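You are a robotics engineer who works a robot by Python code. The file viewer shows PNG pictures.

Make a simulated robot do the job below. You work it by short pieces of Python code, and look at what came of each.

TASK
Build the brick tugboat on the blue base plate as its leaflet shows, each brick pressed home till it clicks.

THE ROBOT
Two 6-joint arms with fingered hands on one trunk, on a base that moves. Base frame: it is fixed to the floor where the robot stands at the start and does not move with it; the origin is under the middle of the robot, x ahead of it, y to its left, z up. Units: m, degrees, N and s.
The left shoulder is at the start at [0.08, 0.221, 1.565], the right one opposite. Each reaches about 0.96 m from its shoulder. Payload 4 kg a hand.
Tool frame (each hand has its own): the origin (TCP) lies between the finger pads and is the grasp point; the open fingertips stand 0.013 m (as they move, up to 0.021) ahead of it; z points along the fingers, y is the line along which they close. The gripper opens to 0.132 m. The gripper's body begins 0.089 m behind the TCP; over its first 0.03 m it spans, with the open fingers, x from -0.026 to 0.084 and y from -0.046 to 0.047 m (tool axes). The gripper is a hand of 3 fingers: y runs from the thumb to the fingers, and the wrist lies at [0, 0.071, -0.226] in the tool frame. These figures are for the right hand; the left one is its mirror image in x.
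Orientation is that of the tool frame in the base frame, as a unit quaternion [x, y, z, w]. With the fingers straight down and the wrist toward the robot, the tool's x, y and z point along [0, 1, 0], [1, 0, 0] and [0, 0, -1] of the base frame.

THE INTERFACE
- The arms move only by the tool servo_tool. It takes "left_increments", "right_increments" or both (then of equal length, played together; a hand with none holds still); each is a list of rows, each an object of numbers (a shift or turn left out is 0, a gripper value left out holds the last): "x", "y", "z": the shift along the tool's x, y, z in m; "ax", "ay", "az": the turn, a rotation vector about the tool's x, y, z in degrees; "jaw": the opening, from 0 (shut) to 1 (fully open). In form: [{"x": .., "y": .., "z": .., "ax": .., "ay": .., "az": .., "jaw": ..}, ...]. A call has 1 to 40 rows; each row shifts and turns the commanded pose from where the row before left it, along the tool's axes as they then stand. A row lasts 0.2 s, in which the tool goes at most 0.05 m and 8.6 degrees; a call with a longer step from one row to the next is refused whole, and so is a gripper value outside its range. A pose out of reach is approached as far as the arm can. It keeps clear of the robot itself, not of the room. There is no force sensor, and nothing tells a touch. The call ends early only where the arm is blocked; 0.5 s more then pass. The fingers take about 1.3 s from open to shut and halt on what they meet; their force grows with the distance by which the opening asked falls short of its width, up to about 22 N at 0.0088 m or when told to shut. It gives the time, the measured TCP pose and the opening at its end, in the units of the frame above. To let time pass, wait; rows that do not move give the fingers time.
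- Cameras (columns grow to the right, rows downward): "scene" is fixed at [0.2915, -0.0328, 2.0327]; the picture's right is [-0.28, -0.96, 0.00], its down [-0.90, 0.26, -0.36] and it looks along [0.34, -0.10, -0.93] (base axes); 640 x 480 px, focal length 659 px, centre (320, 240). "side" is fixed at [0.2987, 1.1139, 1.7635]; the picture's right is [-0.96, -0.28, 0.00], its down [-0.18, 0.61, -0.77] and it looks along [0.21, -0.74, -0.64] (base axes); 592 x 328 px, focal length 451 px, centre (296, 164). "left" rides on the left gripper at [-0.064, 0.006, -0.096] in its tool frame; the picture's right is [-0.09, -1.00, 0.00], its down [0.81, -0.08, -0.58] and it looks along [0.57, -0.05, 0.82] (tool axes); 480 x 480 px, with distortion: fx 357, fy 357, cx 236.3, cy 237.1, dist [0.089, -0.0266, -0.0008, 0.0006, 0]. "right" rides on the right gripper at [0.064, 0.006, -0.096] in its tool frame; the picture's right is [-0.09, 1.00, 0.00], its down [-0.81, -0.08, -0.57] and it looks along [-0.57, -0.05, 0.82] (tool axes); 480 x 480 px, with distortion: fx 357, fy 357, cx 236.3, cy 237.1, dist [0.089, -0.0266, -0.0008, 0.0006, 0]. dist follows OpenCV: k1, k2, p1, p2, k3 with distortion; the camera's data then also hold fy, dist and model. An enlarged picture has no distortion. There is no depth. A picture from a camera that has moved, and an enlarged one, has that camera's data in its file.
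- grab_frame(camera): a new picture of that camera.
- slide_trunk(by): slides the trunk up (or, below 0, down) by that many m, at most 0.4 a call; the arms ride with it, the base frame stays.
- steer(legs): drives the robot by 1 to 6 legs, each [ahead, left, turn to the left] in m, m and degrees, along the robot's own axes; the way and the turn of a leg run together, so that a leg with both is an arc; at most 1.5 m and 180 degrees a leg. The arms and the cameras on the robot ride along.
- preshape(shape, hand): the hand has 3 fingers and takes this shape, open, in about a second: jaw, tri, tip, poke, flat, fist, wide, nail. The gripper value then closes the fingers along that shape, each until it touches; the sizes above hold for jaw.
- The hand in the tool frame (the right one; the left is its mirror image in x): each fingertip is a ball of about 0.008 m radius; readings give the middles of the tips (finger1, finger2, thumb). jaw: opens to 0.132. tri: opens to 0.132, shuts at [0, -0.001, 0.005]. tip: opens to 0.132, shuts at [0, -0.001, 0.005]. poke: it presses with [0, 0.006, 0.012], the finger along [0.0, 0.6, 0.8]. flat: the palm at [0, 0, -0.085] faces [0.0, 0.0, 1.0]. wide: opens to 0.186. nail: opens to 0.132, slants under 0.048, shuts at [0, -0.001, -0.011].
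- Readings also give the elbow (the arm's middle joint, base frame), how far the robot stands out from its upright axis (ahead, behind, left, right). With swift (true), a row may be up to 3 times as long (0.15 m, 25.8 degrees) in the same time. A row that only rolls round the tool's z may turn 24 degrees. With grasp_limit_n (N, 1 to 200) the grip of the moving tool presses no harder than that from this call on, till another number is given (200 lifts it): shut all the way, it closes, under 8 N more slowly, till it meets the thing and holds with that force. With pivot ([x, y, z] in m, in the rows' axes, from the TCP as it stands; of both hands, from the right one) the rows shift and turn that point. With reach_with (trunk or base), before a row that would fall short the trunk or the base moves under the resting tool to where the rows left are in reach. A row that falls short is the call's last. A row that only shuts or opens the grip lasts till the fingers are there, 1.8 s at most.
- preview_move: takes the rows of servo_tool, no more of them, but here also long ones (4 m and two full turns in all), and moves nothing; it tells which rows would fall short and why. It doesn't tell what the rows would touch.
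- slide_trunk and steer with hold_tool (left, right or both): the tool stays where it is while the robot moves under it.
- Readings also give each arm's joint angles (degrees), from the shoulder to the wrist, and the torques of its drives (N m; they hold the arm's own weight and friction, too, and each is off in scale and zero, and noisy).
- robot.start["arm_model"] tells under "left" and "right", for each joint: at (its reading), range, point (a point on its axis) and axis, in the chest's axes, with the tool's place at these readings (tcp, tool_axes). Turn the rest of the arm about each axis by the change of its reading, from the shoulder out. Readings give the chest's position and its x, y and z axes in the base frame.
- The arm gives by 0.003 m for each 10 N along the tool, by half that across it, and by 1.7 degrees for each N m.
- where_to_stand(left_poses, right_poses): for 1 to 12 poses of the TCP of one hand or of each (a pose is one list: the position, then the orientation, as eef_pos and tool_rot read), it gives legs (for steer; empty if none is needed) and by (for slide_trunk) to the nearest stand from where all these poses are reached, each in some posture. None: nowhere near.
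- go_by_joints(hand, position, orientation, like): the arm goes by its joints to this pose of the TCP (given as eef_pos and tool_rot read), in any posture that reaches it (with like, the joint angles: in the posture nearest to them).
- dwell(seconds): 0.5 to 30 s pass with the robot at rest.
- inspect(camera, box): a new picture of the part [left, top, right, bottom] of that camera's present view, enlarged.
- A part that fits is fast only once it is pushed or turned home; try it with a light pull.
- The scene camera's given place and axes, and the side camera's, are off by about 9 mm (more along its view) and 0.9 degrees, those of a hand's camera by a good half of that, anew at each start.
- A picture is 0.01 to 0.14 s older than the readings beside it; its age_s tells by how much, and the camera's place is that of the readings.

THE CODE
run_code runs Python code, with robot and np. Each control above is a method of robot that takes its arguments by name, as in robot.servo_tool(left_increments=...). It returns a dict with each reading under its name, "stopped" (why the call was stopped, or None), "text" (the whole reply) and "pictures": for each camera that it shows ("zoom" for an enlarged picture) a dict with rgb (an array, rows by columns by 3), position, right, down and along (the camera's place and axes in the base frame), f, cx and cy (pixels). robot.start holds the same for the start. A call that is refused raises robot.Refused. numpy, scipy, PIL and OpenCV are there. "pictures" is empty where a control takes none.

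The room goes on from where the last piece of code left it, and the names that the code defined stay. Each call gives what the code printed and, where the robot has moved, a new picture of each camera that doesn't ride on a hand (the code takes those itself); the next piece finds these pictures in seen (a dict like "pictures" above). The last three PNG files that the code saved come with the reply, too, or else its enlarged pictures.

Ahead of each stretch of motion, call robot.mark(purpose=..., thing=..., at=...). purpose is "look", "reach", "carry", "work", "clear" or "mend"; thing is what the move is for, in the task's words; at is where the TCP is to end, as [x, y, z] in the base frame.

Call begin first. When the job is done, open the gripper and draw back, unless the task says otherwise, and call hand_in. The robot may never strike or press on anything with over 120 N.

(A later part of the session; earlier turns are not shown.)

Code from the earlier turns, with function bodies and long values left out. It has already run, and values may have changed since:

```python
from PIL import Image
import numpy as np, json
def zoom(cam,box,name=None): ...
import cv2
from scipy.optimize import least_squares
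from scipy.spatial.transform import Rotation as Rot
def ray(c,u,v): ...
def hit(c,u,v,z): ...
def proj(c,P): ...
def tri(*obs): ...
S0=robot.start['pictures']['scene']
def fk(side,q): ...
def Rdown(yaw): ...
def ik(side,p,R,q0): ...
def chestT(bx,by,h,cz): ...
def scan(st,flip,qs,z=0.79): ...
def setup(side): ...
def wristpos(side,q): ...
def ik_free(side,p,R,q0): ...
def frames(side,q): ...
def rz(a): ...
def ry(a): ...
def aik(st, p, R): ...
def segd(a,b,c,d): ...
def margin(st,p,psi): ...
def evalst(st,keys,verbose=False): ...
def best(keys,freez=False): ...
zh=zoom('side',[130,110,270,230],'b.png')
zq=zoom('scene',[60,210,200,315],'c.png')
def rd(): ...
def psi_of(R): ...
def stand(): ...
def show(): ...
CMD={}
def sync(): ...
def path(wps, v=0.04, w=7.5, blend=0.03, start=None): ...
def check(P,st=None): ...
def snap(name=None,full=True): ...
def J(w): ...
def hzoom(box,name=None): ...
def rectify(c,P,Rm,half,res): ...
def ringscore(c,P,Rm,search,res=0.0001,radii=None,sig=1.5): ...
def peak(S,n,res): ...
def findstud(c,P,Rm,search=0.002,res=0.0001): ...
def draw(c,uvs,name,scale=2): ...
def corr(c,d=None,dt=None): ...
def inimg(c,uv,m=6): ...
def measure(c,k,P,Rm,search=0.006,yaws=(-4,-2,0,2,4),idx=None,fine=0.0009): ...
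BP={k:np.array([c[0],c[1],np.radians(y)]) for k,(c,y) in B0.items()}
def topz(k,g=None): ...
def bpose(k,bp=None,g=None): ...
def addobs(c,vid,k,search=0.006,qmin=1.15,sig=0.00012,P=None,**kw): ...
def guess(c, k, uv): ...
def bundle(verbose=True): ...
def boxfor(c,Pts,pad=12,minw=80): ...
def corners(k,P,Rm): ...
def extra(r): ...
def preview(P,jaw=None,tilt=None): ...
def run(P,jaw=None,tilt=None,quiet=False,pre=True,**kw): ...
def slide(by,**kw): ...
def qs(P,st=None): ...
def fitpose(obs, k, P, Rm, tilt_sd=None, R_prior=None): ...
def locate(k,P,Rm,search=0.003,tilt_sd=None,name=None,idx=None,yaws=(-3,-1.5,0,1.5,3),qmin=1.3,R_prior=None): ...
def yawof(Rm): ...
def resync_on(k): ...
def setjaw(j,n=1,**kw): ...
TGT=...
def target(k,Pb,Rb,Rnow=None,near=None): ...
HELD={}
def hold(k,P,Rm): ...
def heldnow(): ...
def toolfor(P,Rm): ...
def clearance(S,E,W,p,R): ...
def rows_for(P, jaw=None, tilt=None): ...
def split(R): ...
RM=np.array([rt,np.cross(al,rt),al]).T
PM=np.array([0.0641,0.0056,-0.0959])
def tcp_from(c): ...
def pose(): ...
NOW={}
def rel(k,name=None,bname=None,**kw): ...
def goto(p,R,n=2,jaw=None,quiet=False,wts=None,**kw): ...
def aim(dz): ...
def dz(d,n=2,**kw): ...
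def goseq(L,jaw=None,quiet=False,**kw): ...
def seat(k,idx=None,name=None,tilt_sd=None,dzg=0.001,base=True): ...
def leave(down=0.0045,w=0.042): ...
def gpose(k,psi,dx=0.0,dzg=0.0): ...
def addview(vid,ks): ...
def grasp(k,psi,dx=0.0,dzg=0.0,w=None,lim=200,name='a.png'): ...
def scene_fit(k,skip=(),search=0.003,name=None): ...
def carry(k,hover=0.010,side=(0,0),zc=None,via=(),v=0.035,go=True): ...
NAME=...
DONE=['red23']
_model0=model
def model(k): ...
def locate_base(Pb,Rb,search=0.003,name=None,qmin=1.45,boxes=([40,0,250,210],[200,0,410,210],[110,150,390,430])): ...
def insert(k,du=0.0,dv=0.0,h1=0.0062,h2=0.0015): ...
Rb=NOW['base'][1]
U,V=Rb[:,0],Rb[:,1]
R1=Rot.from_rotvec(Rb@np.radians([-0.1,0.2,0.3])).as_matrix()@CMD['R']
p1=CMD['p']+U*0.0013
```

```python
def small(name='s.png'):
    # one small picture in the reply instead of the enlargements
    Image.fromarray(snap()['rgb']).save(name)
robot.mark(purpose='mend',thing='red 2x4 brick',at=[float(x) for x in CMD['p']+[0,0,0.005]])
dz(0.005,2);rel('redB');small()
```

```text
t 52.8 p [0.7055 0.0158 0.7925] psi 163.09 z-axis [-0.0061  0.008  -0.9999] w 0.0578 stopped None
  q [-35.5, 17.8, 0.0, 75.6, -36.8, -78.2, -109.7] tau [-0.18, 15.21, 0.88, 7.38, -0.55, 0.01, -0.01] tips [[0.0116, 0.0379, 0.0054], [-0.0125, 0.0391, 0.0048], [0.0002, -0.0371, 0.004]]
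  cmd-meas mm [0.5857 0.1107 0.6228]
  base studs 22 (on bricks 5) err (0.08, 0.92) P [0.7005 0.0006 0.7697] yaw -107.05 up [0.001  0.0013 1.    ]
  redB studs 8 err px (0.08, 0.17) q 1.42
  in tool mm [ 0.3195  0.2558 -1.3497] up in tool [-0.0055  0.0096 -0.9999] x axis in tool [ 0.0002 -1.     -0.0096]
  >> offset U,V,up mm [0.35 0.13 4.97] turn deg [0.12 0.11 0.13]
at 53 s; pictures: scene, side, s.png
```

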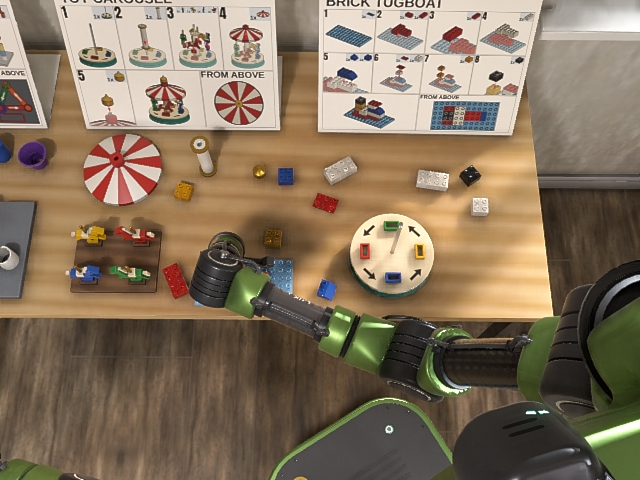

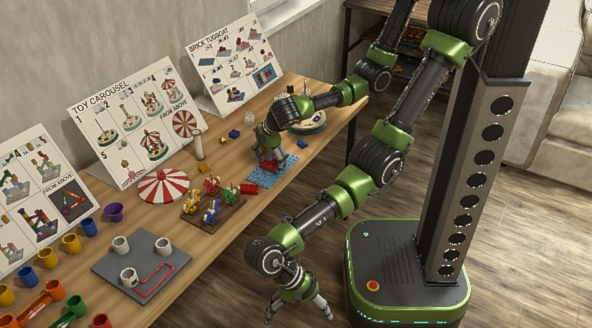

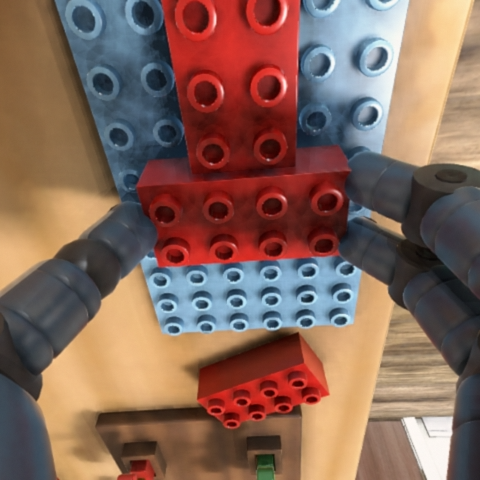

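```python
robot.mark(purpose='work',thing='red 2x4 brick',at=[float(x) for x in aim(0)[0]])
goto(CMD['p']+[0,0,-0.008]-U*0.0002,CMD['R'],4);e,a=rel('redB')
if e[2]<3.5:
    dz(-0.010,4);e,a=rel('redB')
small()
```

```text
t 53.9 p [0.7049 0.0153 0.7905] psi 163.14 z-axis [-0.0056  0.0081 -1.    ] w 0.0574 stopped None
  q [-35.5, 18.1, 0.0, 74.6, -36.8, -77.6, -109.3] tau [1.11, 11.98, 0.52, 3.56, -0.15, 0.83, 0.38] tips [[0.0116, 0.0379, 0.0054], [-0.0125, 0.0391, 0.0048], [0.0002, -0.0371, 0.004]]
  cmd-meas mm [ 1.2494  0.7743 -5.2937]
  base studs 21 (on bricks 4) err (0.09, 0.87) P [ 0.6996 -0.0007  0.7704] yaw -106.94 up [0.0004 0.0017 1.    ]
  redB studs 8 err px (0.04, 0.11) q 1.49
  in tool mm [ 0.3566  0.4865 -2.1406] up in tool [-0.0239  0.0097 -0.9997] x axis in tool [ 0.0008 -1.     -0.0097]
  >> offset U,V,up mm [-0.38 -0.07  2.99] turn deg [ 0.11 -0.92  0.03]
t 55.0 p [0.7054 0.0168 0.7863] psi 163.16 z-axis [-0.0044  0.0136 -0.9999] w 0.0578 stopped None
  q [-35.3, 18.3, 0.0, 73.5, -36.8, -76.7, -108.8] tau [-0.17, 6.83, 0.75, -0.12, 0.69, 1.03, 0.63] tips [[0.0116, 0.0379, 0.0054], [-0.0125, 0.0391, 0.0048], [0.0002, -0.0359, 0.003]]
  cmd-meas mm [  0.752   -0.7535 -11.1539]
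  base studs 22 (on bricks 4) err (0.06, 0.4) P [0.6997 0.0011 0.7704] yaw -106.98 up [ 0.0008 -0.0009  1.    ]
  redB studs 8 err px (0.05, 0.14) q 1.5
  in tool mm [ 0.5883  0.8832 -3.1847] up in tool [-0.0149  0.0064 -0.9999] x axis in tool [ 0.0011 -1.     -0.0064]
  >> offset U,V,up mm [-0.13  0.01 -0.06] turn deg [-0.04 -0.21  0.07]
at 55 s; pictures: scene, side, s.png
```

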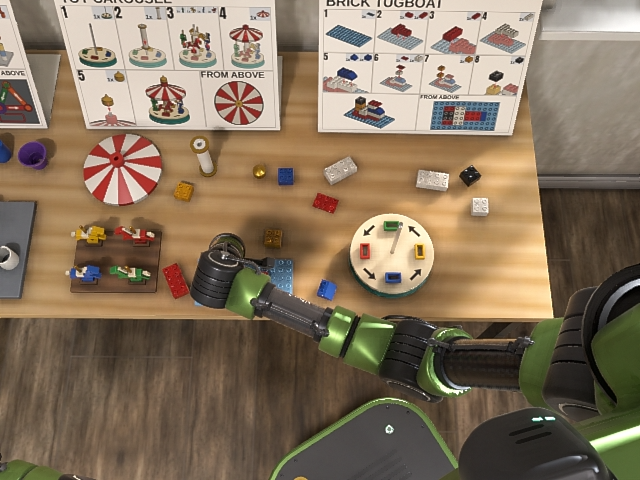

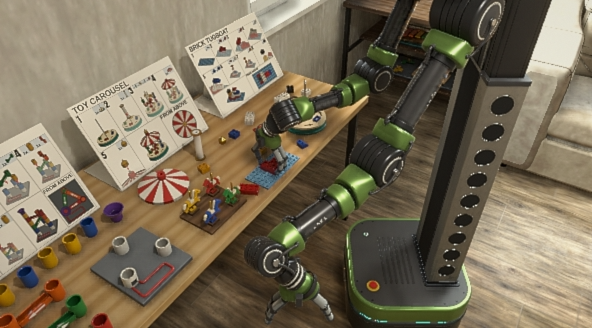

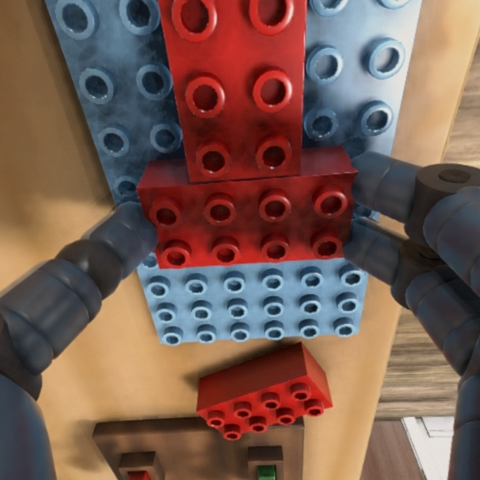

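```python
def pull(k,more=0.003,lift=0.0035):
    R=CMD['R'];p0=CMD['p'].copy();zn=pose()[0][2]+0.0015+0.0005;NOW['zn']=zn
    pe=np.array([p0[0],p0[1],zn+lift]);pl=p0-[0,0,more]
    robot.mark(purpose='work',thing=NAME[k],at=[float(x) for x in pe])
    L=[(pl,R),(pl,R)] if more>0 else []
    goseq(L+[(pl+(pe-pl)*f,R) for f in(0.4,0.75,1)])
    z0=NOW['base'][0][2];Pb,Rb=NOW['base'];NOW['base0']=(Pb,Rb)
    NOW['base']=(Pb+[0,0,0.002],Rb);e,a=rel(k);print('  plate rose mm',round((NOW['base'][0][2]-z0)*1e3,1));small()
pull('redB')
```

```text
t 57.1 p [0.7047 0.0147 0.7918] psi 163.15 z-axis [-0.0058  0.0084 -0.9999] w 0.0582 stopped None
  q [-35.5, 17.9, 0.0, 75.4, -36.8, -78.1, -109.6] tau [1.35, 16.0, 0.39, 7.37, -0.69, 0.24, 0.09] tips [[0.0116, 0.0379, 0.0054], [-0.0125, 0.0391, 0.0048], [0.0002, -0.0359, 0.003]]
  cmd-meas mm [1.4811 1.3435 0.0485]
  base studs 21 (on bricks 4) err (0.1, 0.99) P [ 0.6989 -0.001   0.775 ] yaw -106.86 up [ 0.0013 -0.0023  1.    ]
  redB studs 8 err px (0.05, 0.15) q 1.5
  in tool mm [ 1.0839  1.2711 -2.6435] up in tool [-0.0064  0.0037 -1.    ] x axis in tool [-0.0008 -1.     -0.0037]
  >> offset U,V,up mm [ 0.31 -0.37  0.14] turn deg [-0.13 -0.11  0.06]
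  plate rose mm 4.7
at 57 s; pictures: scene, side, s.png
```

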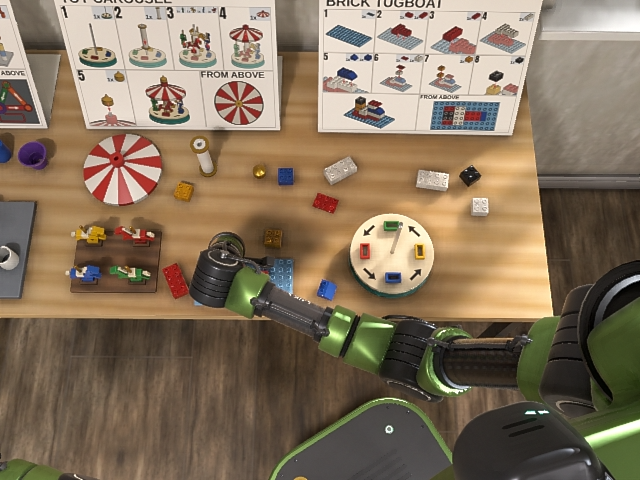

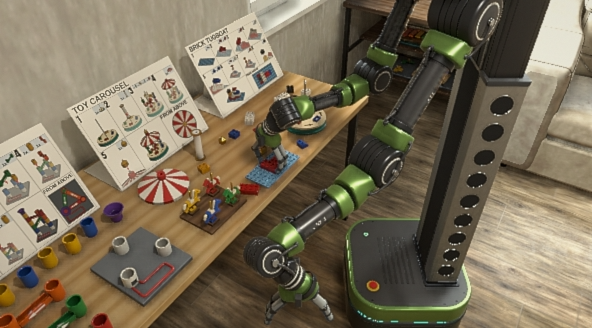

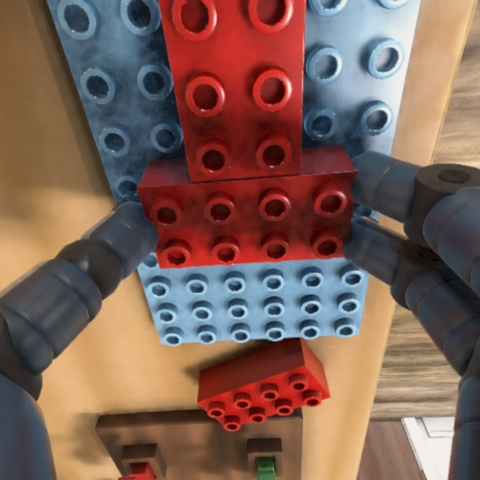

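```python
def fixcam(c):
    p,R=pose();Rc=R@RM;c.update(position=p+R@PM,right=Rc[:,0],down=Rc[:,1],along=Rc[:,2],tcp=p,R=R,tips=np.array(rd()['right_fingertips']));return c
def hzoom(box,name=None):
    c=fixcam(robot.inspect(camera='right',box=[int(round(b)) for b in box])['pictures']['zoom'])
    if name: Image.fromarray(c['rgb']).save(name)
    return c
def snap(name=None):
    c=fixcam(robot.grab_frame(camera='right')['pictures']['right'])
    if name: Image.fromarray(c['rgb']).resize((720,720),Image.LANCZOS).save(name)
    return c
rel('redB')
zqc=corr(zq)
print('board edge',hit(zqc,466,98,0.768),hit(zqc,441,376,0.768))
print('green tail',hit(zqc,413,292,0.81),'red tail',hit(zqc,431,115,0.81),'rods',hit(zqc,303,260,0.84),hit(zqc,323,78,0.84))
print(tri((zqc,303,260),(zh,381,198)),tri((zqc,413,292),(zh,402,211)))
pgr,psg=gpose('redA',189);R=Rdown(psg)
for t in ([0,-0.047,0.004],[0,-0.07,-0.04],[-0.012,0.047,0.005],[0,0,-0.13]): print(t,pgr+R@np.array(t))
```

```text
base studs 22 (on bricks 4) err (0.08, 0.86) P [ 0.6989 -0.0009  0.7753] yaw -106.87 up [ 0.0022 -0.0048  1.    ]
  redB studs 8 err px (0.1, 0.26) q 1.45
  in tool mm [ 0.5623  0.9356 -2.7255] up in tool [-0.0062  0.0031 -1.    ] x axis in tool [-0.0008 -1.     -0.0031]
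  >> offset U,V,up mm [-0.15 -0.01 -0.09] turn deg [-0.08 -0.22  0.07]
board edge [0.8513 0.1358 0.768 ] [0.728  0.1724 0.768 ]
green tail [0.7532 0.1693 0.81  ] red tail [0.8296 0.146  0.81  ] rods [0.7686 0.2051 0.84  ] [0.846 0.182 0.84 ]
(array([0.7632, 0.2014, 0.8602]), [np.float64(0.0023618957844103463), np.float64(0.00236189578441033)]) (array([0.7548, 0.169 , 0.8143]), [np.float64(0.0029734031373309486), np.float64(0.0029734031373311698)])
[0, -0.047, 0.004] [0.7856 0.1377 0.7784]
[0, -0.07, -0.04] [0.8083 0.1414 0.8224]
[-0.012, 0.047, 0.005] [0.6909 0.1346 0.7774]
[0, 0, -0.13] [0.7392 0.1303 0.9124]
at 57 s; pictures: 293_zoom.png, 294_zoom.png, 296_zoom.png
```

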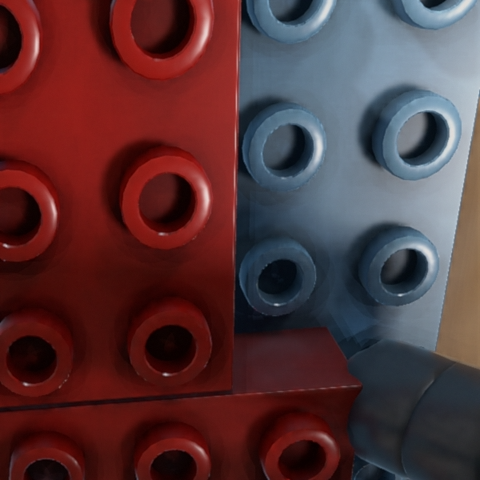

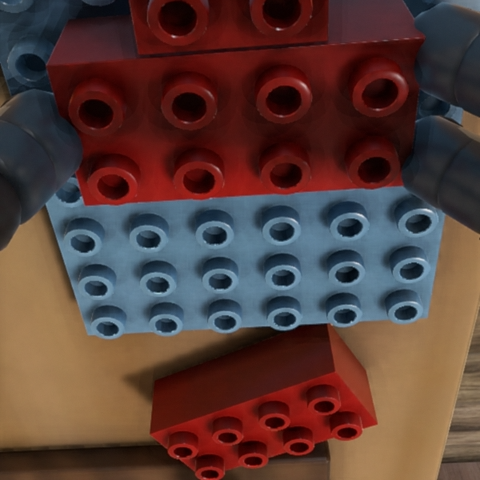

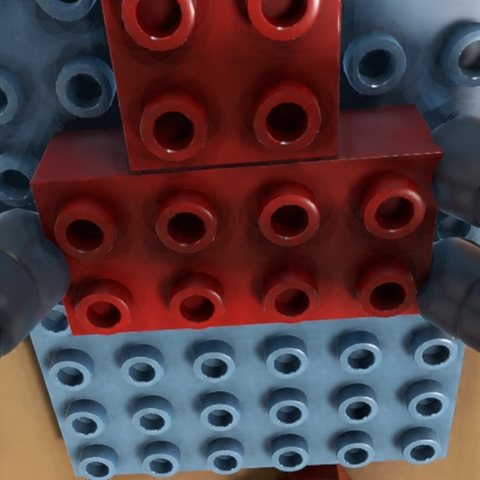

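```python
c=corr(snap())
def inplane(c,u,v,x=0):
    o,d=ray(c,u,v);o=c['R'].T@(o-c['tcp']);d=c['R'].T@d;return o+d*(x-o[0])/d[0]
print('thumb at 75 mm opening:',[inplane(c,u/2,v/2) for u,v in[(200,465),(122,545),(50,650),(0,790)]])
robot.mark(purpose='clear',thing='red 2x4 brick',at=[float(x) for x in CMD['p']+[0,0,-0.005]])
leave(down=0.0048,w=0.072);DONE.append('redB')
def reach(k,psi,w,dx=0.0,zc=None,via=(),hov=0.028,v=0.035,go=True,w_from=0.0):
    pg,ps=gpose(k,psi,dx);CMD['p']=pose()[0];p0=CMD['p'];ps0=psi_of(CMD['R']);zc=zc or p0[2]+0.04;j0=CMD['jaw']
    P=path([([p0[0],p0[1],zc],ps0+(ps-ps0)*0.03)]+list(via)+[([pg[0],pg[1],max(pg[2]+0.055,zc if not via else via[-1][0][2]-0.05)],ps),(pg+[0,0,hov],ps)],v=v,blend=0.025);check(P)
    if not go: return P
    robot.mark(purpose='reach',thing=NAME[k],at=[float(x) for x in pg])
    run(P,jaw=lambda f:float(j0+(J(w)-j0)*np.clip((f-w_from)/(0.85-w_from),0,1)));snap('a.png')
reach('redA',189,0.073,zc=0.828)
```

```text
thumb at 75 mm opening: [array([ 0.    , -0.0476,  0.0035]), array([ 0.    , -0.0524, -0.0157]), array([ 0.    , -0.053 , -0.0343]), array([ 0.    , -0.0489, -0.0519])]
rows 7 min margin (np.float64(30.4), array([0.7392, 0.1303, 0.8104]), 189, array([ -38.,   34.,   52.,  -31.,  -59., -126.])) min clearance 0.163
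t 60.6 p [0.7403 0.1271 0.8106] psi 189.12 z-axis [-0.0028  0.0024 -1.    ] w 0.0722 stopped None
  q [-38.2, 33.4, 0.0, 54.0, -30.8, -60.1, -126.8] tau [0.82, 20.46, 0.56, 7.11, -0.6, 0.44, 0.13] tips [[0.0123, 0.0437, 0.0058], [-0.0115, 0.0442, 0.0047], [-0.0004, -0.0451, 0.0042]]
  cmd-meas mm [-1.0867  3.1567 -0.185 ]
at 61 s; pictures: scene, side, a.png
```

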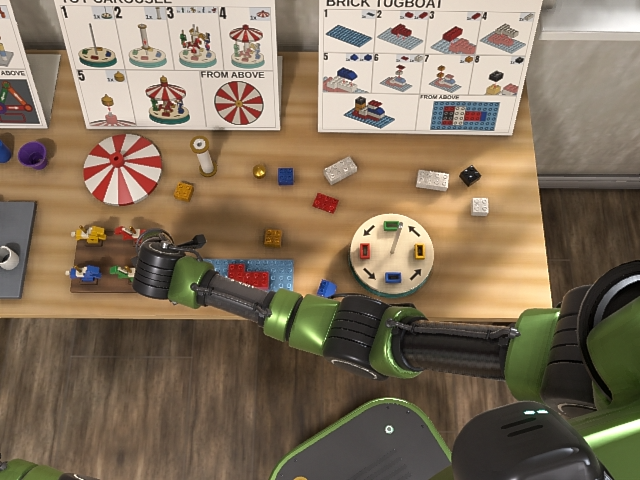

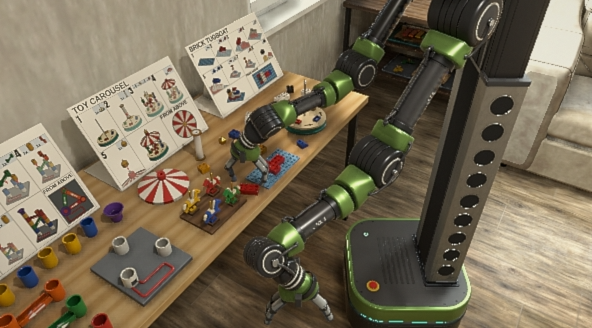

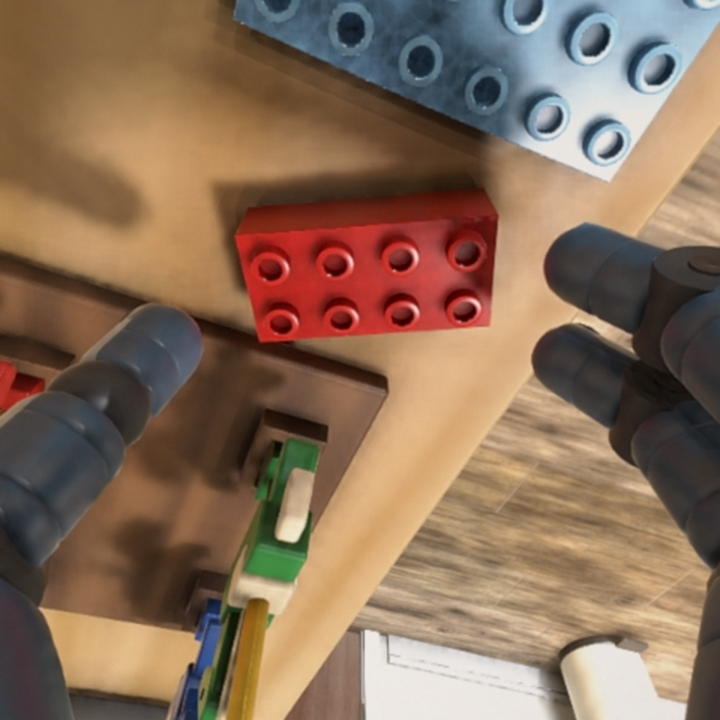

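```python
grasp('redA',189,dx=-0.0015,dzg=0.0003,name='b.png')
scene_fit('base',skip={(i,j) for i in range(4,9) for j in range(1,5)})
carry('redA',hover=0.0095,side=(-0.003,0),zc=0.825);
```

```text
redA studs 8 err px (0.1, 0.28) q 1.35
  true-cmd mm [ 0.7846 -2.7463 -0.6035] yaw diff -0.09
  redA studs 8 err px (0.1, 0.19) q 1.38
 before closing
  in tool mm [ 2.9163 -0.1002 -0.1778] up in tool [-0.0021 -0.0007 -1.    ] x axis in tool [ 0.0018  1.     -0.0007]
t 63.2 p [0.7382 0.1324 0.7832] psi 188.97 z-axis [-0.0016  0.0036 -1.    ] w 0.0583 stopped None
  q [-38.6, 35.6, 0.0, 45.5, -33.2, -54.9, -122.3] tau [0.46, 21.89, 0.64, 6.74, -0.56, 0.28, 0.07] tips [[0.0117, 0.0377, 0.0048], [-0.0114, 0.038, 0.0047], [-0.0001, -0.0365, 0.0036]]
{}
  redA studs 8 err px (0.1, 0.29) q 1.37
  in tool mm [ 2.7238  0.308  -1.4021] up in tool [-0.0016  0.0157 -0.9999] x axis in tool [0.0017 0.9999 0.0157]
  scene base 23 shift mm [-0.73 -1.41] turn 0.15 err 0.14
rows 7 min margin (np.float64(26.2), array([0.7382, 0.1324, 0.7963]), 189, array([ -38.,   35.,   48.,  -33.,  -57., -124.])) min clearance 0.162
t 65.1 p [0.7157 0.0512 0.7961] psi 163.06 z-axis [-0.0116  0.0014 -0.9999] w 0.0582 stopped None
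  q [-37.1, 24.3, 0.0, 66.4, -37.3, -77.5, -106.9] tau [0.45, 19.0, 0.8, 6.7, -0.73, 0.12, 0.05] tips [[0.0117, 0.0377, 0.0048], [-0.0114, 0.038, 0.0047], [-0.0001, -0.0365, 0.0036]]
  cmd-meas mm [-0.3727 -0.6189  0.7791]
  base studs 9 (on bricks 6) err (0.14, 0.39) P [ 0.6991 -0.0017  0.7707] yaw -106.86 up [-0.0029  0.0056  1.    ]
  redA studs 8 err px (0.06, 0.15) q 1.5
  in tool mm [ 2.7424  0.3017 -1.5156] up in tool [-0.0035  0.0178 -0.9998] x axis in tool [0.0017 0.9998 0.0178]
  >> offset U,V,up mm [-4.61  0.41  8.  ] turn deg [ 0.1  -0.06  0.02]
at 65 s; pictures: scene, side, b.png, a.png
```

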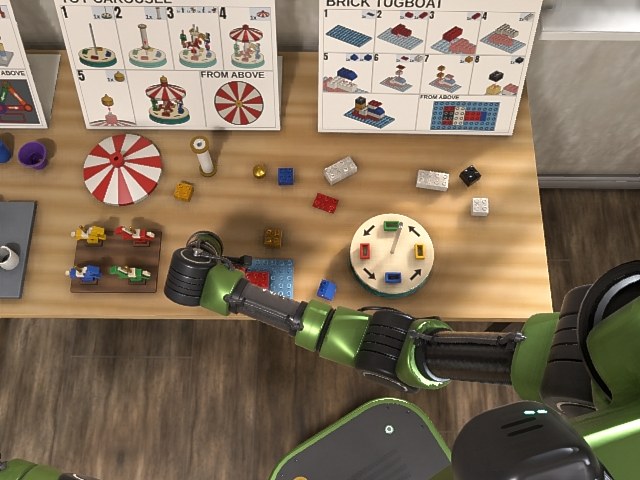

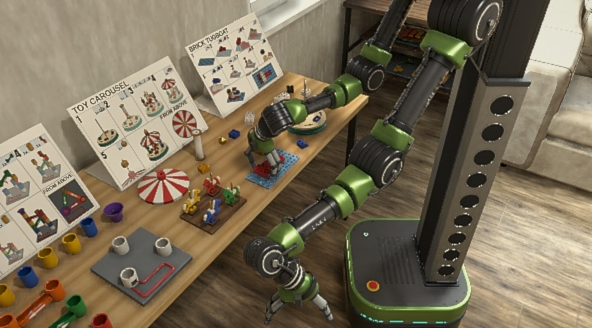

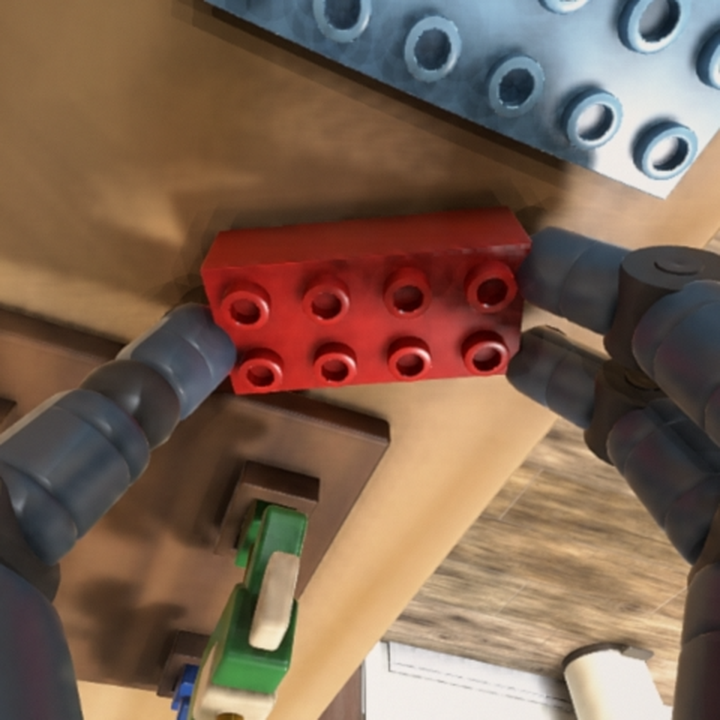

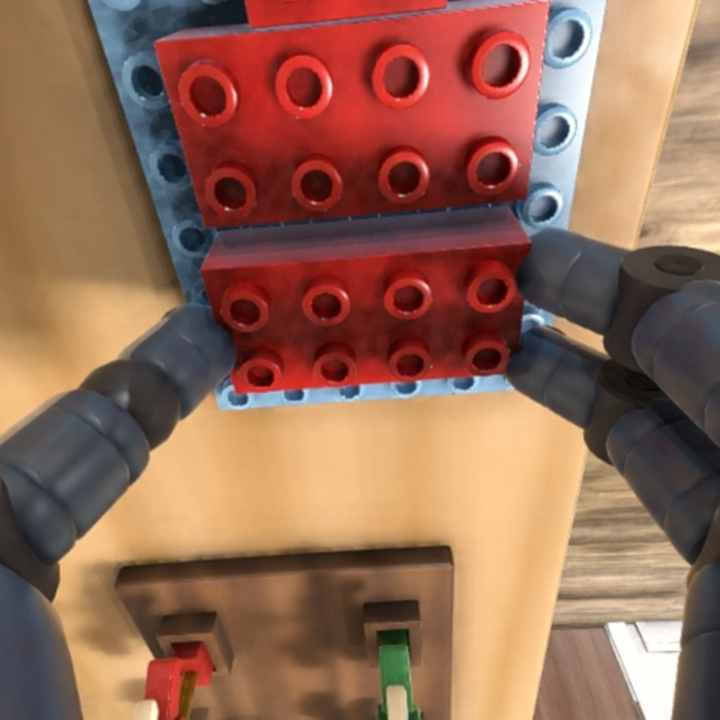

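```python
def locate_base(Pb,Rb,search=0.003,name=None,qmin=1.4,level=0.15,boxes=([20,0,240,220],[130,0,350,220],[240,0,460,220],[110,150,390,430])):
    M=model('asm');zs=[hzoom(b) for b in boxes];ccs=[corr(z) for z in zs]
    for it in range(3):
        obs=[]
        for cc in ccs:
            m=measure(cc,'asm',Pb,Rb,search if it==0 else 0,yaws=(-1,0,1),fine=0.001 if it<2 else 0.0007)
            obs+=[(cc,i,uv) for i,uv,q in m if q>(qmin+0.1 if it<2 else qmin)]
        if it>0: obs=[(cc,i,uv) for cc,i,uv in obs if np.linalg.norm(proj(cc,Pb+Rb@M[i])[0]-uv)<(3 if it==1 else 1.3)]
        Pb,Rb,e=fitpose(obs,M,Pb,Rb,NOW.get('level',level),np.eye(3))
    if name:
        tiles=[]
        for z,cc in zip(zs,ccs):
            im=z['rgb'].copy()
            for c2,i,uv in obs:
                if c2 is cc: cv2.circle(im,(int(uv[0]),int(uv[1])),2,(0,255,0),-1)
            tiles.append(im)
        Image.fromarray(np.hstack(tiles)).save(name)
    print('  base studs',len(obs),'(on bricks %d)'%sum(M[i][2]>0 for _,i,_ in obs),'err',e,'P',Pb,'yaw %.2f'%yawof(Rb),'up',Rb[:,2])
    return Pb,Rb
def line(k,du=-0.0002,dv=0.0,h=0.0058):
    Rb=NOW['base'][1];o=Rb@np.array([du,dv,0]);p1,R1=aim(h)
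    robot.mark(purpose='carry',thing=NAME[k],at=[float(x) for x in aim(0)[0]])
    goto(p1+o,R1,2);r=rel(k);small();return r
rel('redA',bname='b.png')
line('redA');
```

```text
base studs 19 (on bricks 13) err (0.17, 0.87) P [ 0.6991 -0.0016  0.7707] yaw -106.83 up [-0.0019  0.001   1.    ]
  redA studs 8 err px (0.06, 0.15) q 1.5
  in tool mm [ 2.7472  0.3023 -1.521 ] up in tool [-0.0037  0.0179 -0.9998] x axis in tool [0.0017 0.9998 0.0178]
  >> offset U,V,up mm [-4.67  0.4   7.78] turn deg [ 0.24 -0.31 -0.01]
t 66.1 p [0.7153 0.0473 0.7934] psi 162.96 z-axis [-0.0101  0.0079 -0.9999] w 0.0582 stopped None
  q [-36.9, 23.3, 0.0, 67.7, -37.1, -77.3, -107.0] tau [1.37, 17.71, 0.87, 7.82, -0.62, 0.1, -0.02] tips [[0.0117, 0.0377, 0.0048], [-0.0114, 0.038, 0.0047], [-0.0001, -0.0365, 0.0036]]
  cmd-meas mm [-1.6026 -0.8518  1.4886]
  base studs 22 (on bricks 13) err (0.2, 1.06) P [ 0.7004 -0.0019  0.7697] yaw -106.94 up [0.0003 0.0039 1.    ]
  redA studs 8 err px (0.08, 0.22) q 1.49
  in tool mm [ 2.728   0.2978 -1.4896] up in tool [-0.0041  0.0178 -0.9998] x axis in tool [0.0017 0.9998 0.0178]
  >> offset U,V,up mm [-0.59 -0.33  6.25] turn deg [ 0.28  0.25 -0.01]
at 66 s; pictures: scene, side, b.png, s.png
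```

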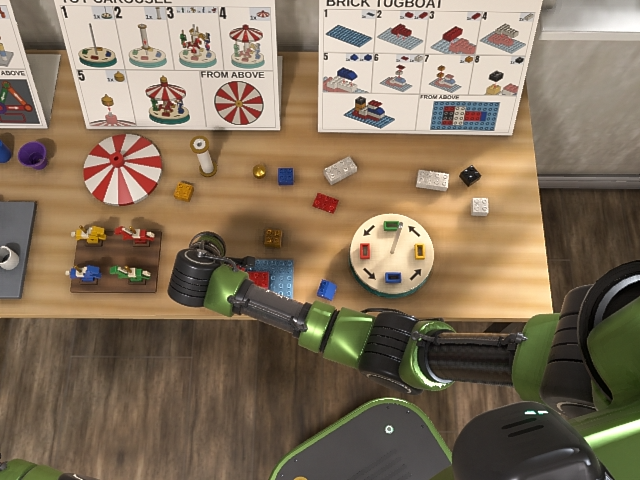

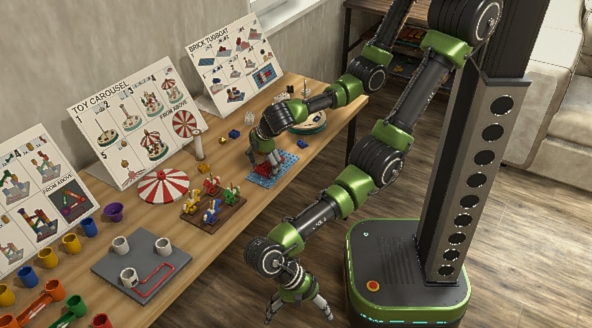

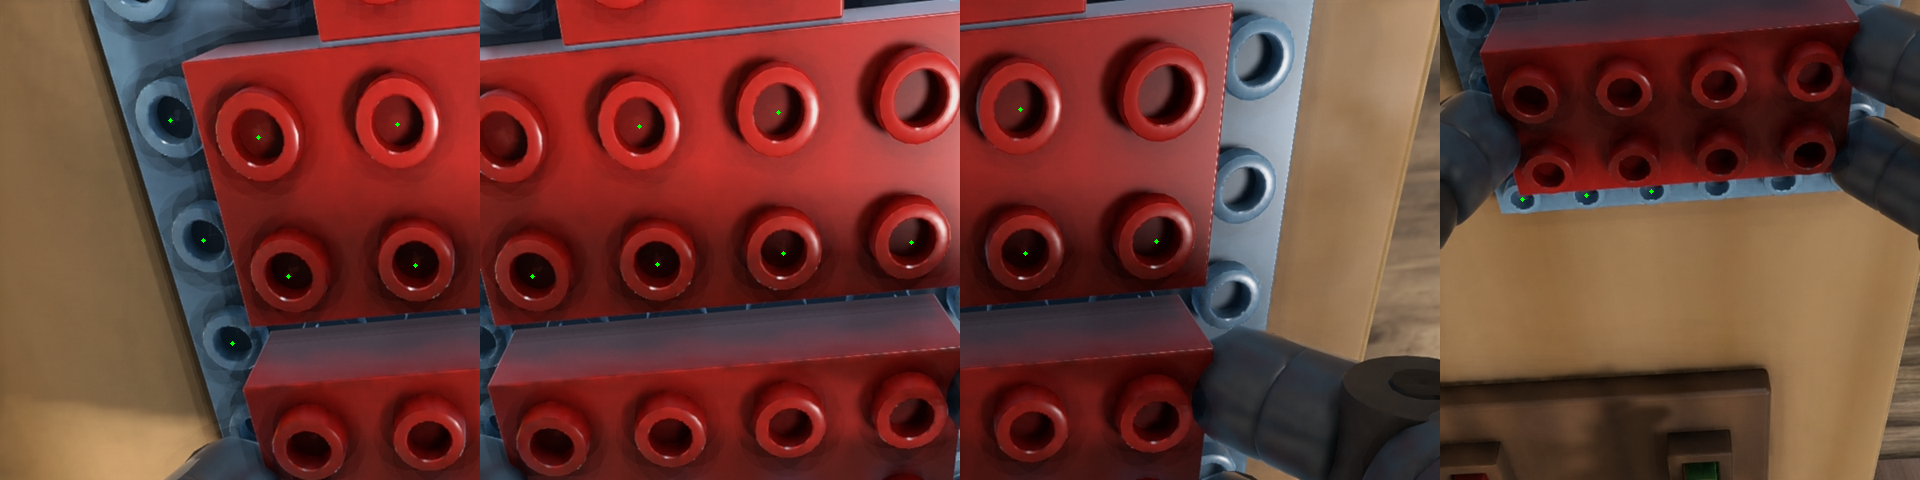

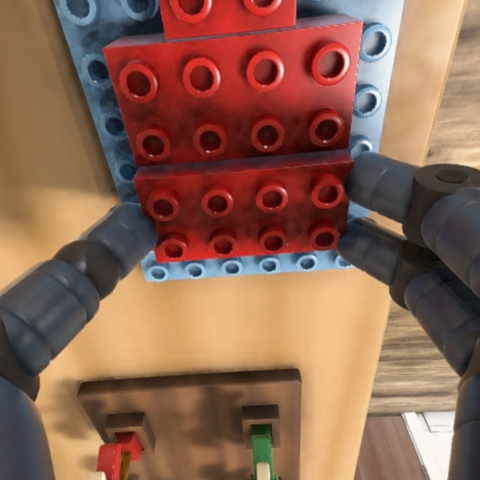

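```python
def press(k,du=-0.00015,gain=1.0,first=0.003,second=0.010,ok=3.55):
    Rb=NOW['base'][1];e=NOW['e']/1e3
    robot.mark(purpose='work',thing=NAME[k],at=[float(x) for x in aim(0)[0]])
    o=Rb@np.array([du-e[0],-e[1],0])*gain;p0=CMD['p']+o;R=CMD['R'];D=e[2]+first
    goseq([(p0+[0,0,-0.0003],R),(p0+[0,0,-D*0.3],R),(p0+[0,0,-D*0.65],R),(p0+[0,0,-D],R)]);e,a=rel(k)
    if e[2]<ok and max(abs(e[0]),abs(e[1]))<1.6:
        dz(-second,3);e,a=rel(k)
    small();return e,a
e,a=press('redA')
```

```text
t 67.5 p [0.7143 0.0472 0.7902] psi 163.07 z-axis [-0.0185  0.0102 -0.9998] w 0.058 stopped None
  q [-36.6, 23.6, 0.0, 66.5, -36.8, -76.5, -106.8] tau [-0.24, 12.94, 0.75, 4.14, 0.04, 0.51, 0.29] tips [[0.0117, 0.0377, 0.0048], [-0.0114, 0.038, 0.0047], [-0.0001, -0.0365, 0.0036]]
  cmd-meas mm [-0.3946 -1.2337 -4.5059]
  base studs 23 (on bricks 13) err (0.14, 0.98) P [ 0.699  -0.0018  0.7705] yaw -106.92 up [0.0022 0.0025 1.    ]
  redA studs 8 err px (0.09, 0.2) q 1.5
  in tool mm [ 2.725   0.5301 -2.3147] up in tool [-0.0274  0.0216 -0.9994] x axis in tool [0.0004 0.9998 0.0216]
  >> offset U,V,up mm [-0.52 -0.14  2.99] turn deg [ 0.13 -1.15  0.01]
t 68.5 p [0.7153 0.0485 0.7864] psi 163.01 z-axis [-0.0132  0.0121 -0.9998] w 0.0579 stopped None
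  q [-36.6, 24.2, 0.0, 64.8, -37.1, -75.6, -106.1] tau [-0.11, 6.99, 0.23, -0.71, 0.97, 0.79, 0.55] tips [[0.0117, 0.0377, 0.0048], [-0.0114, 0.038, 0.0047], [-0.0001, -0.0365, 0.0036]]
  cmd-meas mm [ -1.4757  -2.5848 -10.7389]
  base studs 22 (on bricks 13) err (0.19, 0.89) P [ 0.6994 -0.0018  0.7701] yaw -106.95 up [0.0006 0.0016 1.    ]
  redA studs 8 err px (0.08, 0.22) q 1.5
  in tool mm [ 2.2452  0.7104 -4.3548] up in tool [-0.1212  0.0162 -0.9925] x axis in tool [0.0006 0.9999 0.0162]
  >> offset U,V,up mm [-2.48 -0.05  1.54] turn deg [ 0.01 -6.43 -0.02]
at 69 s; pictures: scene, side, s.png
```

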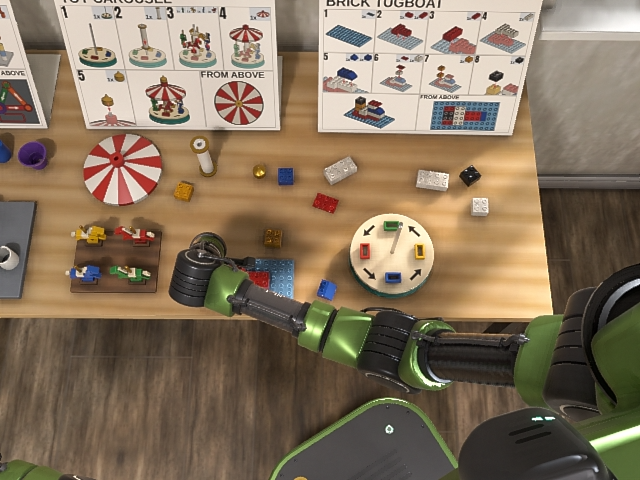

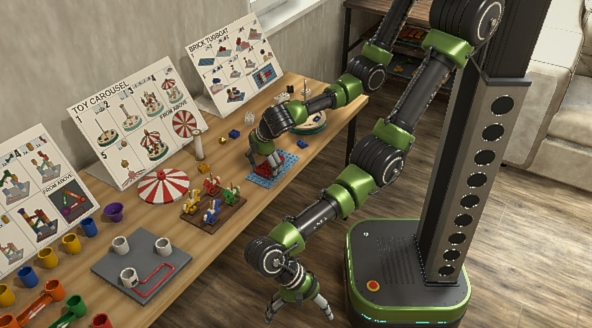

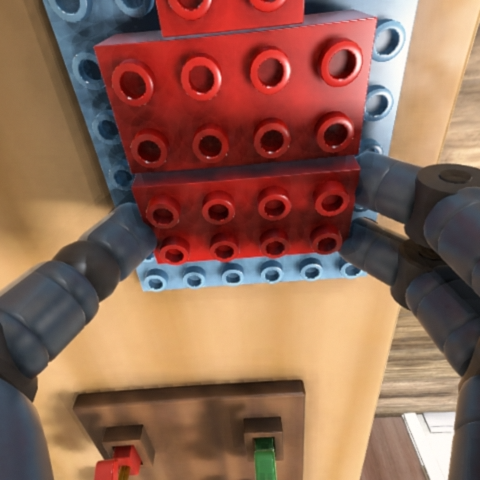

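```python
def force(tau,tau0,q=None):
    q=np.array(rd()['right_joint angles']) if q is None else q
    Ps,As=frames('right',q);t=fk('right',q)[:3,3];C=np.array(rd()['chest axes']).T
    idx=[0,1,3,4,5,6];A=np.array([np.cross(As[i],t-Ps[i]) for i in idx]);d=(np.array(tau)-np.array(tau0))[idx]
    sd=np.array([0.6,0.7,0.4,0.08,0.12,0.06])
    F=np.linalg.lstsq(A/sd[:,None],d/sd,rcond=None)[0];res=d-A@F
    F=C@F;return NOW['base'][1].T@F,res
t0=[0.8,18.2,0.8,7.2,-0.66,0.12,0.02]
print('now (U,V,up) on the brick',force(rd()['right_joint torques'],t0))
print('first stage',force([-0.24,12.94,0.75,4.14,0.04,0.51,0.29],t0))
print('redB press',force([-0.17,6.83,0.75,-0.12,0.69,1.03,0.63],[0.6,15.8,0.6,7.4,-0.6,0.2,0.03],np.array([-35.3,18.3,0.0,73.5,-36.8,-76.7,-108.8])))
print('top press',force([-1.79,-0.67,0.55,-5.32,2.14,0.85,0.92],[0.4,14.1,0.6,7.2,-0.63,0.22,0.08],np.array([-33.6,12.1,0.0,83.8,-36.8,-79.1,-112.3])))
print('grip press 1',force([0.4,4.64,0.51,-1.56,1.19,0.96,0.63],[0.4,14.1,0.6,7.2,-0.63,0.22,0.08],np.array([-33.7,12.0,0.0,81.6,-36.8,-77.3,-110.7])))
```

```text
now (U,V,up) on the brick (array([ -5.5117,   1.9071, -25.886 ]), array([-0.3892, -0.2531,  0.0457, -0.0279, -0.0694,  0.0515]))
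first stage (array([ -2.7708,   0.8425, -11.0858]), array([-0.7226, -0.8009,  0.2415, -0.0383, -0.0142,  0.0278]))
redB press (array([ -6.1677,   3.6865, -24.7634]), array([-0.835 , -0.1468, -0.0862, -0.0509, -0.093 ,  0.0687]))
top press (array([ -8.3444,   2.555 , -38.8296]), array([-1.0423, -0.7147,  0.1001, -0.0715, -0.1313,  0.1127]))
grip press 1 (array([ -6.3496,   2.9422, -27.9416]), array([ 0.4388,  0.0802,  0.0427,  0.016 , -0.012 ,  0.0038]))
at 69 s; pictures: none, as the robot has not moved
```

```python
Rb=NOW['base'][1];U,V=Rb[:,0],Rb[:,1]
robot.mark(purpose='work',thing='red 2x4 brick',at=[float(x) for x in aim(0)[0]])
goto(CMD['p']+U*0.0042-V*0.0007+[0,0,-0.002],Rot.from_rotvec(V*np.radians(1.0)).as_matrix()@CMD['R'],4)
print(force(rd()['right_joint torques'],t0));rel('redA');small()
```

```text
t 69.9 p [0.7154 0.0463 0.7841] psi 163.05 z-axis [ 0.0016  0.0387 -0.9992] w 0.0584 stopped None
  q [-36.4, 22.4, 0.0, 67.4, -36.9, -74.6, -105.6] tau [0.48, 2.76, 0.45, -1.57, 0.43, -0.81, -0.23] tips [[0.0117, 0.0377, 0.0048], [-0.0114, 0.038, 0.0047], [-0.0002, -0.0365, 0.0031]]
  cmd-meas mm [ -3.448   -4.2296 -10.4383]
(array([  1.8197,   0.659 , -23.5728]), array([-1.0931, -1.5012,  0.4777, -0.0506,  0.0511,  0.0036]))
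  base studs 22 (on bricks 12) err (0.23, 0.86) P [ 0.7002 -0.0023  0.7697] yaw -106.94 up [-0.0008  0.0031  1.    ]
  redA studs 8 err px (0.06, 0.19) q 1.55
  in tool mm [ 2.5263  0.4664 -4.7431] up in tool [-0.0489  0.0102 -0.9988] x axis in tool [0.0009 0.9999 0.0102]
  >> offset U,V,up mm [-0.21 -0.03 -0.04] turn deg [-0.07 -0.49  0.01]
at 70 s; pictures: scene, side, s.png
```

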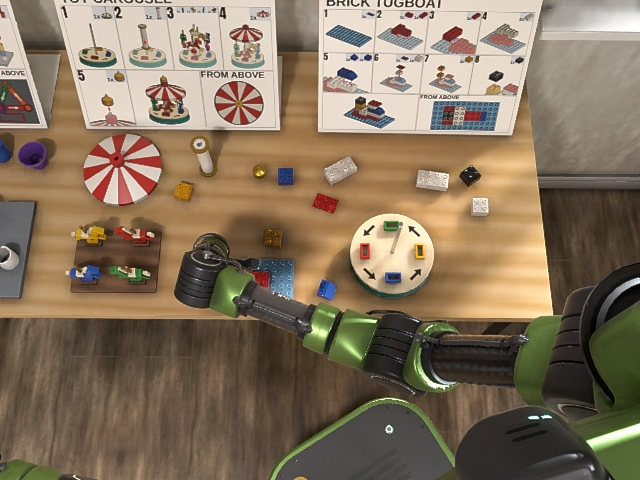

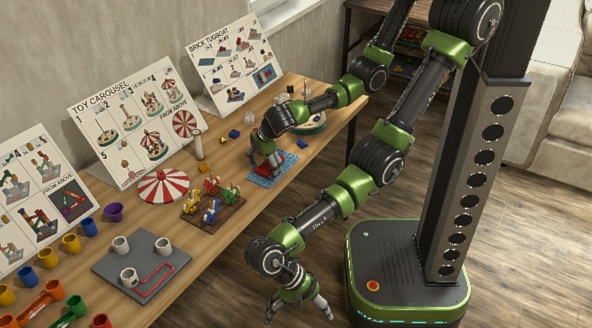

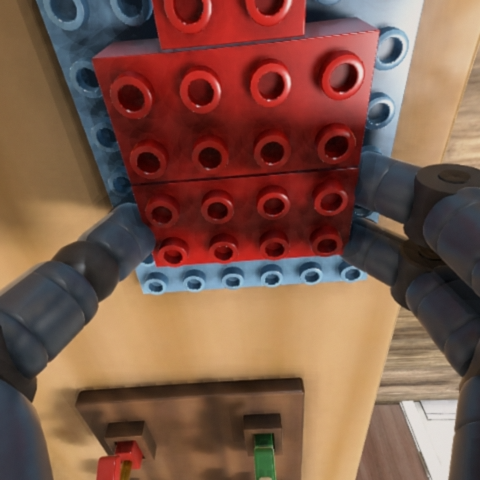

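```python
def pull(k,more=0.002,lift=0.0025,xy=None,R1=None):
    R=CMD['R'];p0=CMD['p'].copy();zn=pose()[0][2]+0.001;Rb=NOW['base'][1]
    xy=NOW['pre'][0][:2] if xy is None else xy;R1=NOW['pre'][1] if R1 is None else R1
    pn=np.array([xy[0],xy[1],zn]);pe=pn+[0,0,lift];pl=p0+more*(Rb@np.array([0.2,-0.07,-1]))
    robot.mark(purpose='work',thing=NAME[k],at=[float(x) for x in pe])
    L=[(pl,R),(pl,R)] if more>0 else []
    Rh=R@Rot.from_rotvec(Rot.from_matrix(R.T@R1).as_rotvec()/2).as_matrix()
    goseq(L+[((pl+pn)/2,Rh),(pn,R1),(pe,R1)])
    z0=NOW['base'][0][2];Pb,Rb=NOW['base'];NOW['base0']=(Pb,Rb)
    NOW['base']=(Pb+[0,0,0.0015],Rb);NOW['level']=2.0;e,a=rel(k);del NOW['level']
    Pb2,Rb2=NOW['base'];x=np.array([TGT[k][0],0,0]);NOW['rose']=((Pb2+Rb2@x)-(Pb+Rb@x))[2]
    print('  plate rose under the brick, mm',round(NOW['rose']*1e3,1));small()
pull('redA',xy=(CMD['p']-U*0.0032+V*0.0007)[:2],R1=CMD['R'].copy())
```

```text
t 71.9 p [0.7133 0.0467 0.7878] psi 162.96 z-axis [-0.0088  0.0302 -0.9995] w 0.0585 stopped None
  q [-36.5, 22.5, 0.0, 68.0, -36.7, -75.7, -106.3] tau [0.18, 18.92, 0.5, 7.37, -0.68, 0.12, -0.08] tips [[0.0117, 0.0377, 0.0048], [-0.0114, 0.038, 0.0047], [-0.0006, -0.0369, 0.0035]]
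  cmd-meas mm [ 0.2543 -1.7401 -0.2141]
  base studs 23 (on bricks 13) err (0.22, 0.78) P [ 0.6979 -0.002   0.7724] yaw -106.99 up [0.0108 0.0078 0.9999]
  redA studs 8 err px (0.1, 0.21) q 1.53
  in tool mm [ 2.7454  0.4423 -3.3166] up in tool [-0.0407  0.0075 -0.9991] x axis in tool [0.0013 1.     0.0075]
  >> offset U,V,up mm [-0.1  -0.04 -0.05] turn deg [-0.1  -0.22  0.02]
  plate rose under the brick, mm 2.3
at 72 s; pictures: scene, side, s.png
```

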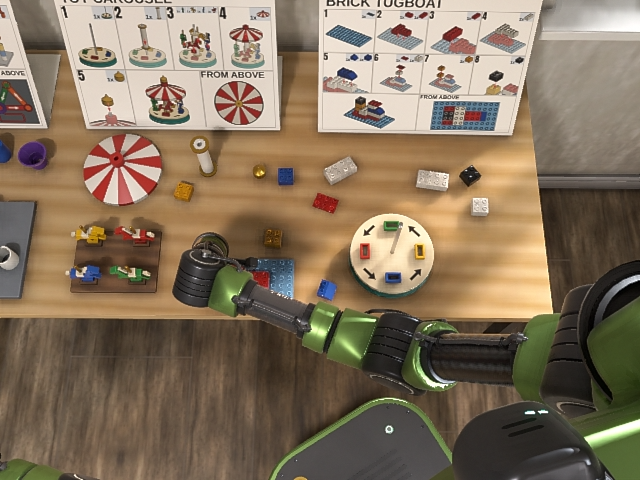

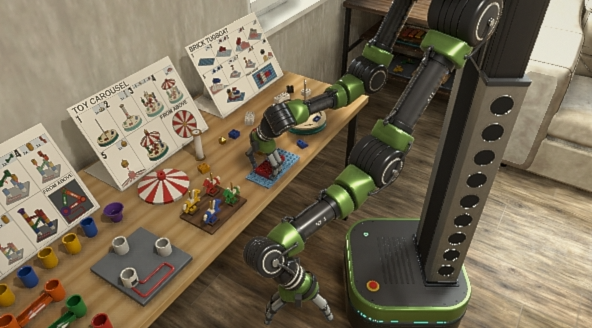

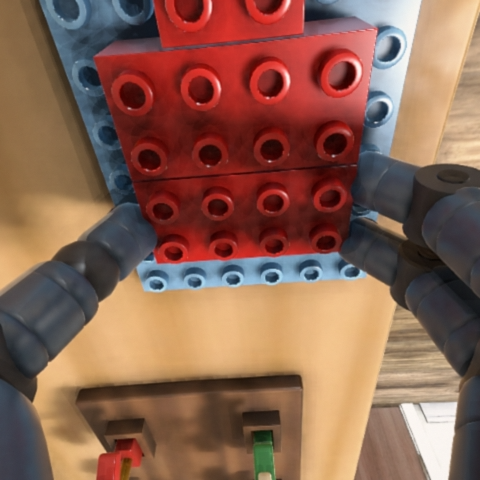

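```python
def finish(k,w):
    robot.mark(purpose='clear',thing=NAME[k],at=[float(x) for x in CMD['p']+[0,0,-NOW['rose']]])
    leave(down=max(NOW['rose'],0)+0.0008,w=w);DONE.append(k)
finish('redA',0.072)
P=reach('whiteA',104,0.073,zc=0.835,go=False)
reach('whiteA',104,0.073,zc=0.835,v=0.04)
```

```text
rows 13 min margin (np.float64(20.8), array([ 0.867 , -0.2313,  0.8372]), 108, array([ -4.,  28.,  67., -40., -94., -93.])) min clearance 0.071
rows 12 min margin (np.float64(20.8), array([ 0.8649, -0.2275,  0.8372]), 109, array([ -5.,  28.,  67., -40., -94., -93.])) min clearance 0.071
t 76.5 p [ 0.8779 -0.2539  0.8109] psi 103.98 z-axis [ 0.0037  0.0013 -1.    ] w 0.0719 stopped None
  q [-1.9, 29.4, 0.0, 60.8, -39.8, -91.7, -87.7] tau [-0.19, 18.75, 0.5, 6.69, -0.82, 0.09, 0.09] tips [[0.012, 0.0439, 0.0048], [-0.0125, 0.0443, 0.0052], [0.0002, -0.0461, 0.0042]]
  cmd-meas mm [ 1.7741 -0.6025 -0.5702]
at 76 s; pictures: scene, side, a.png
```

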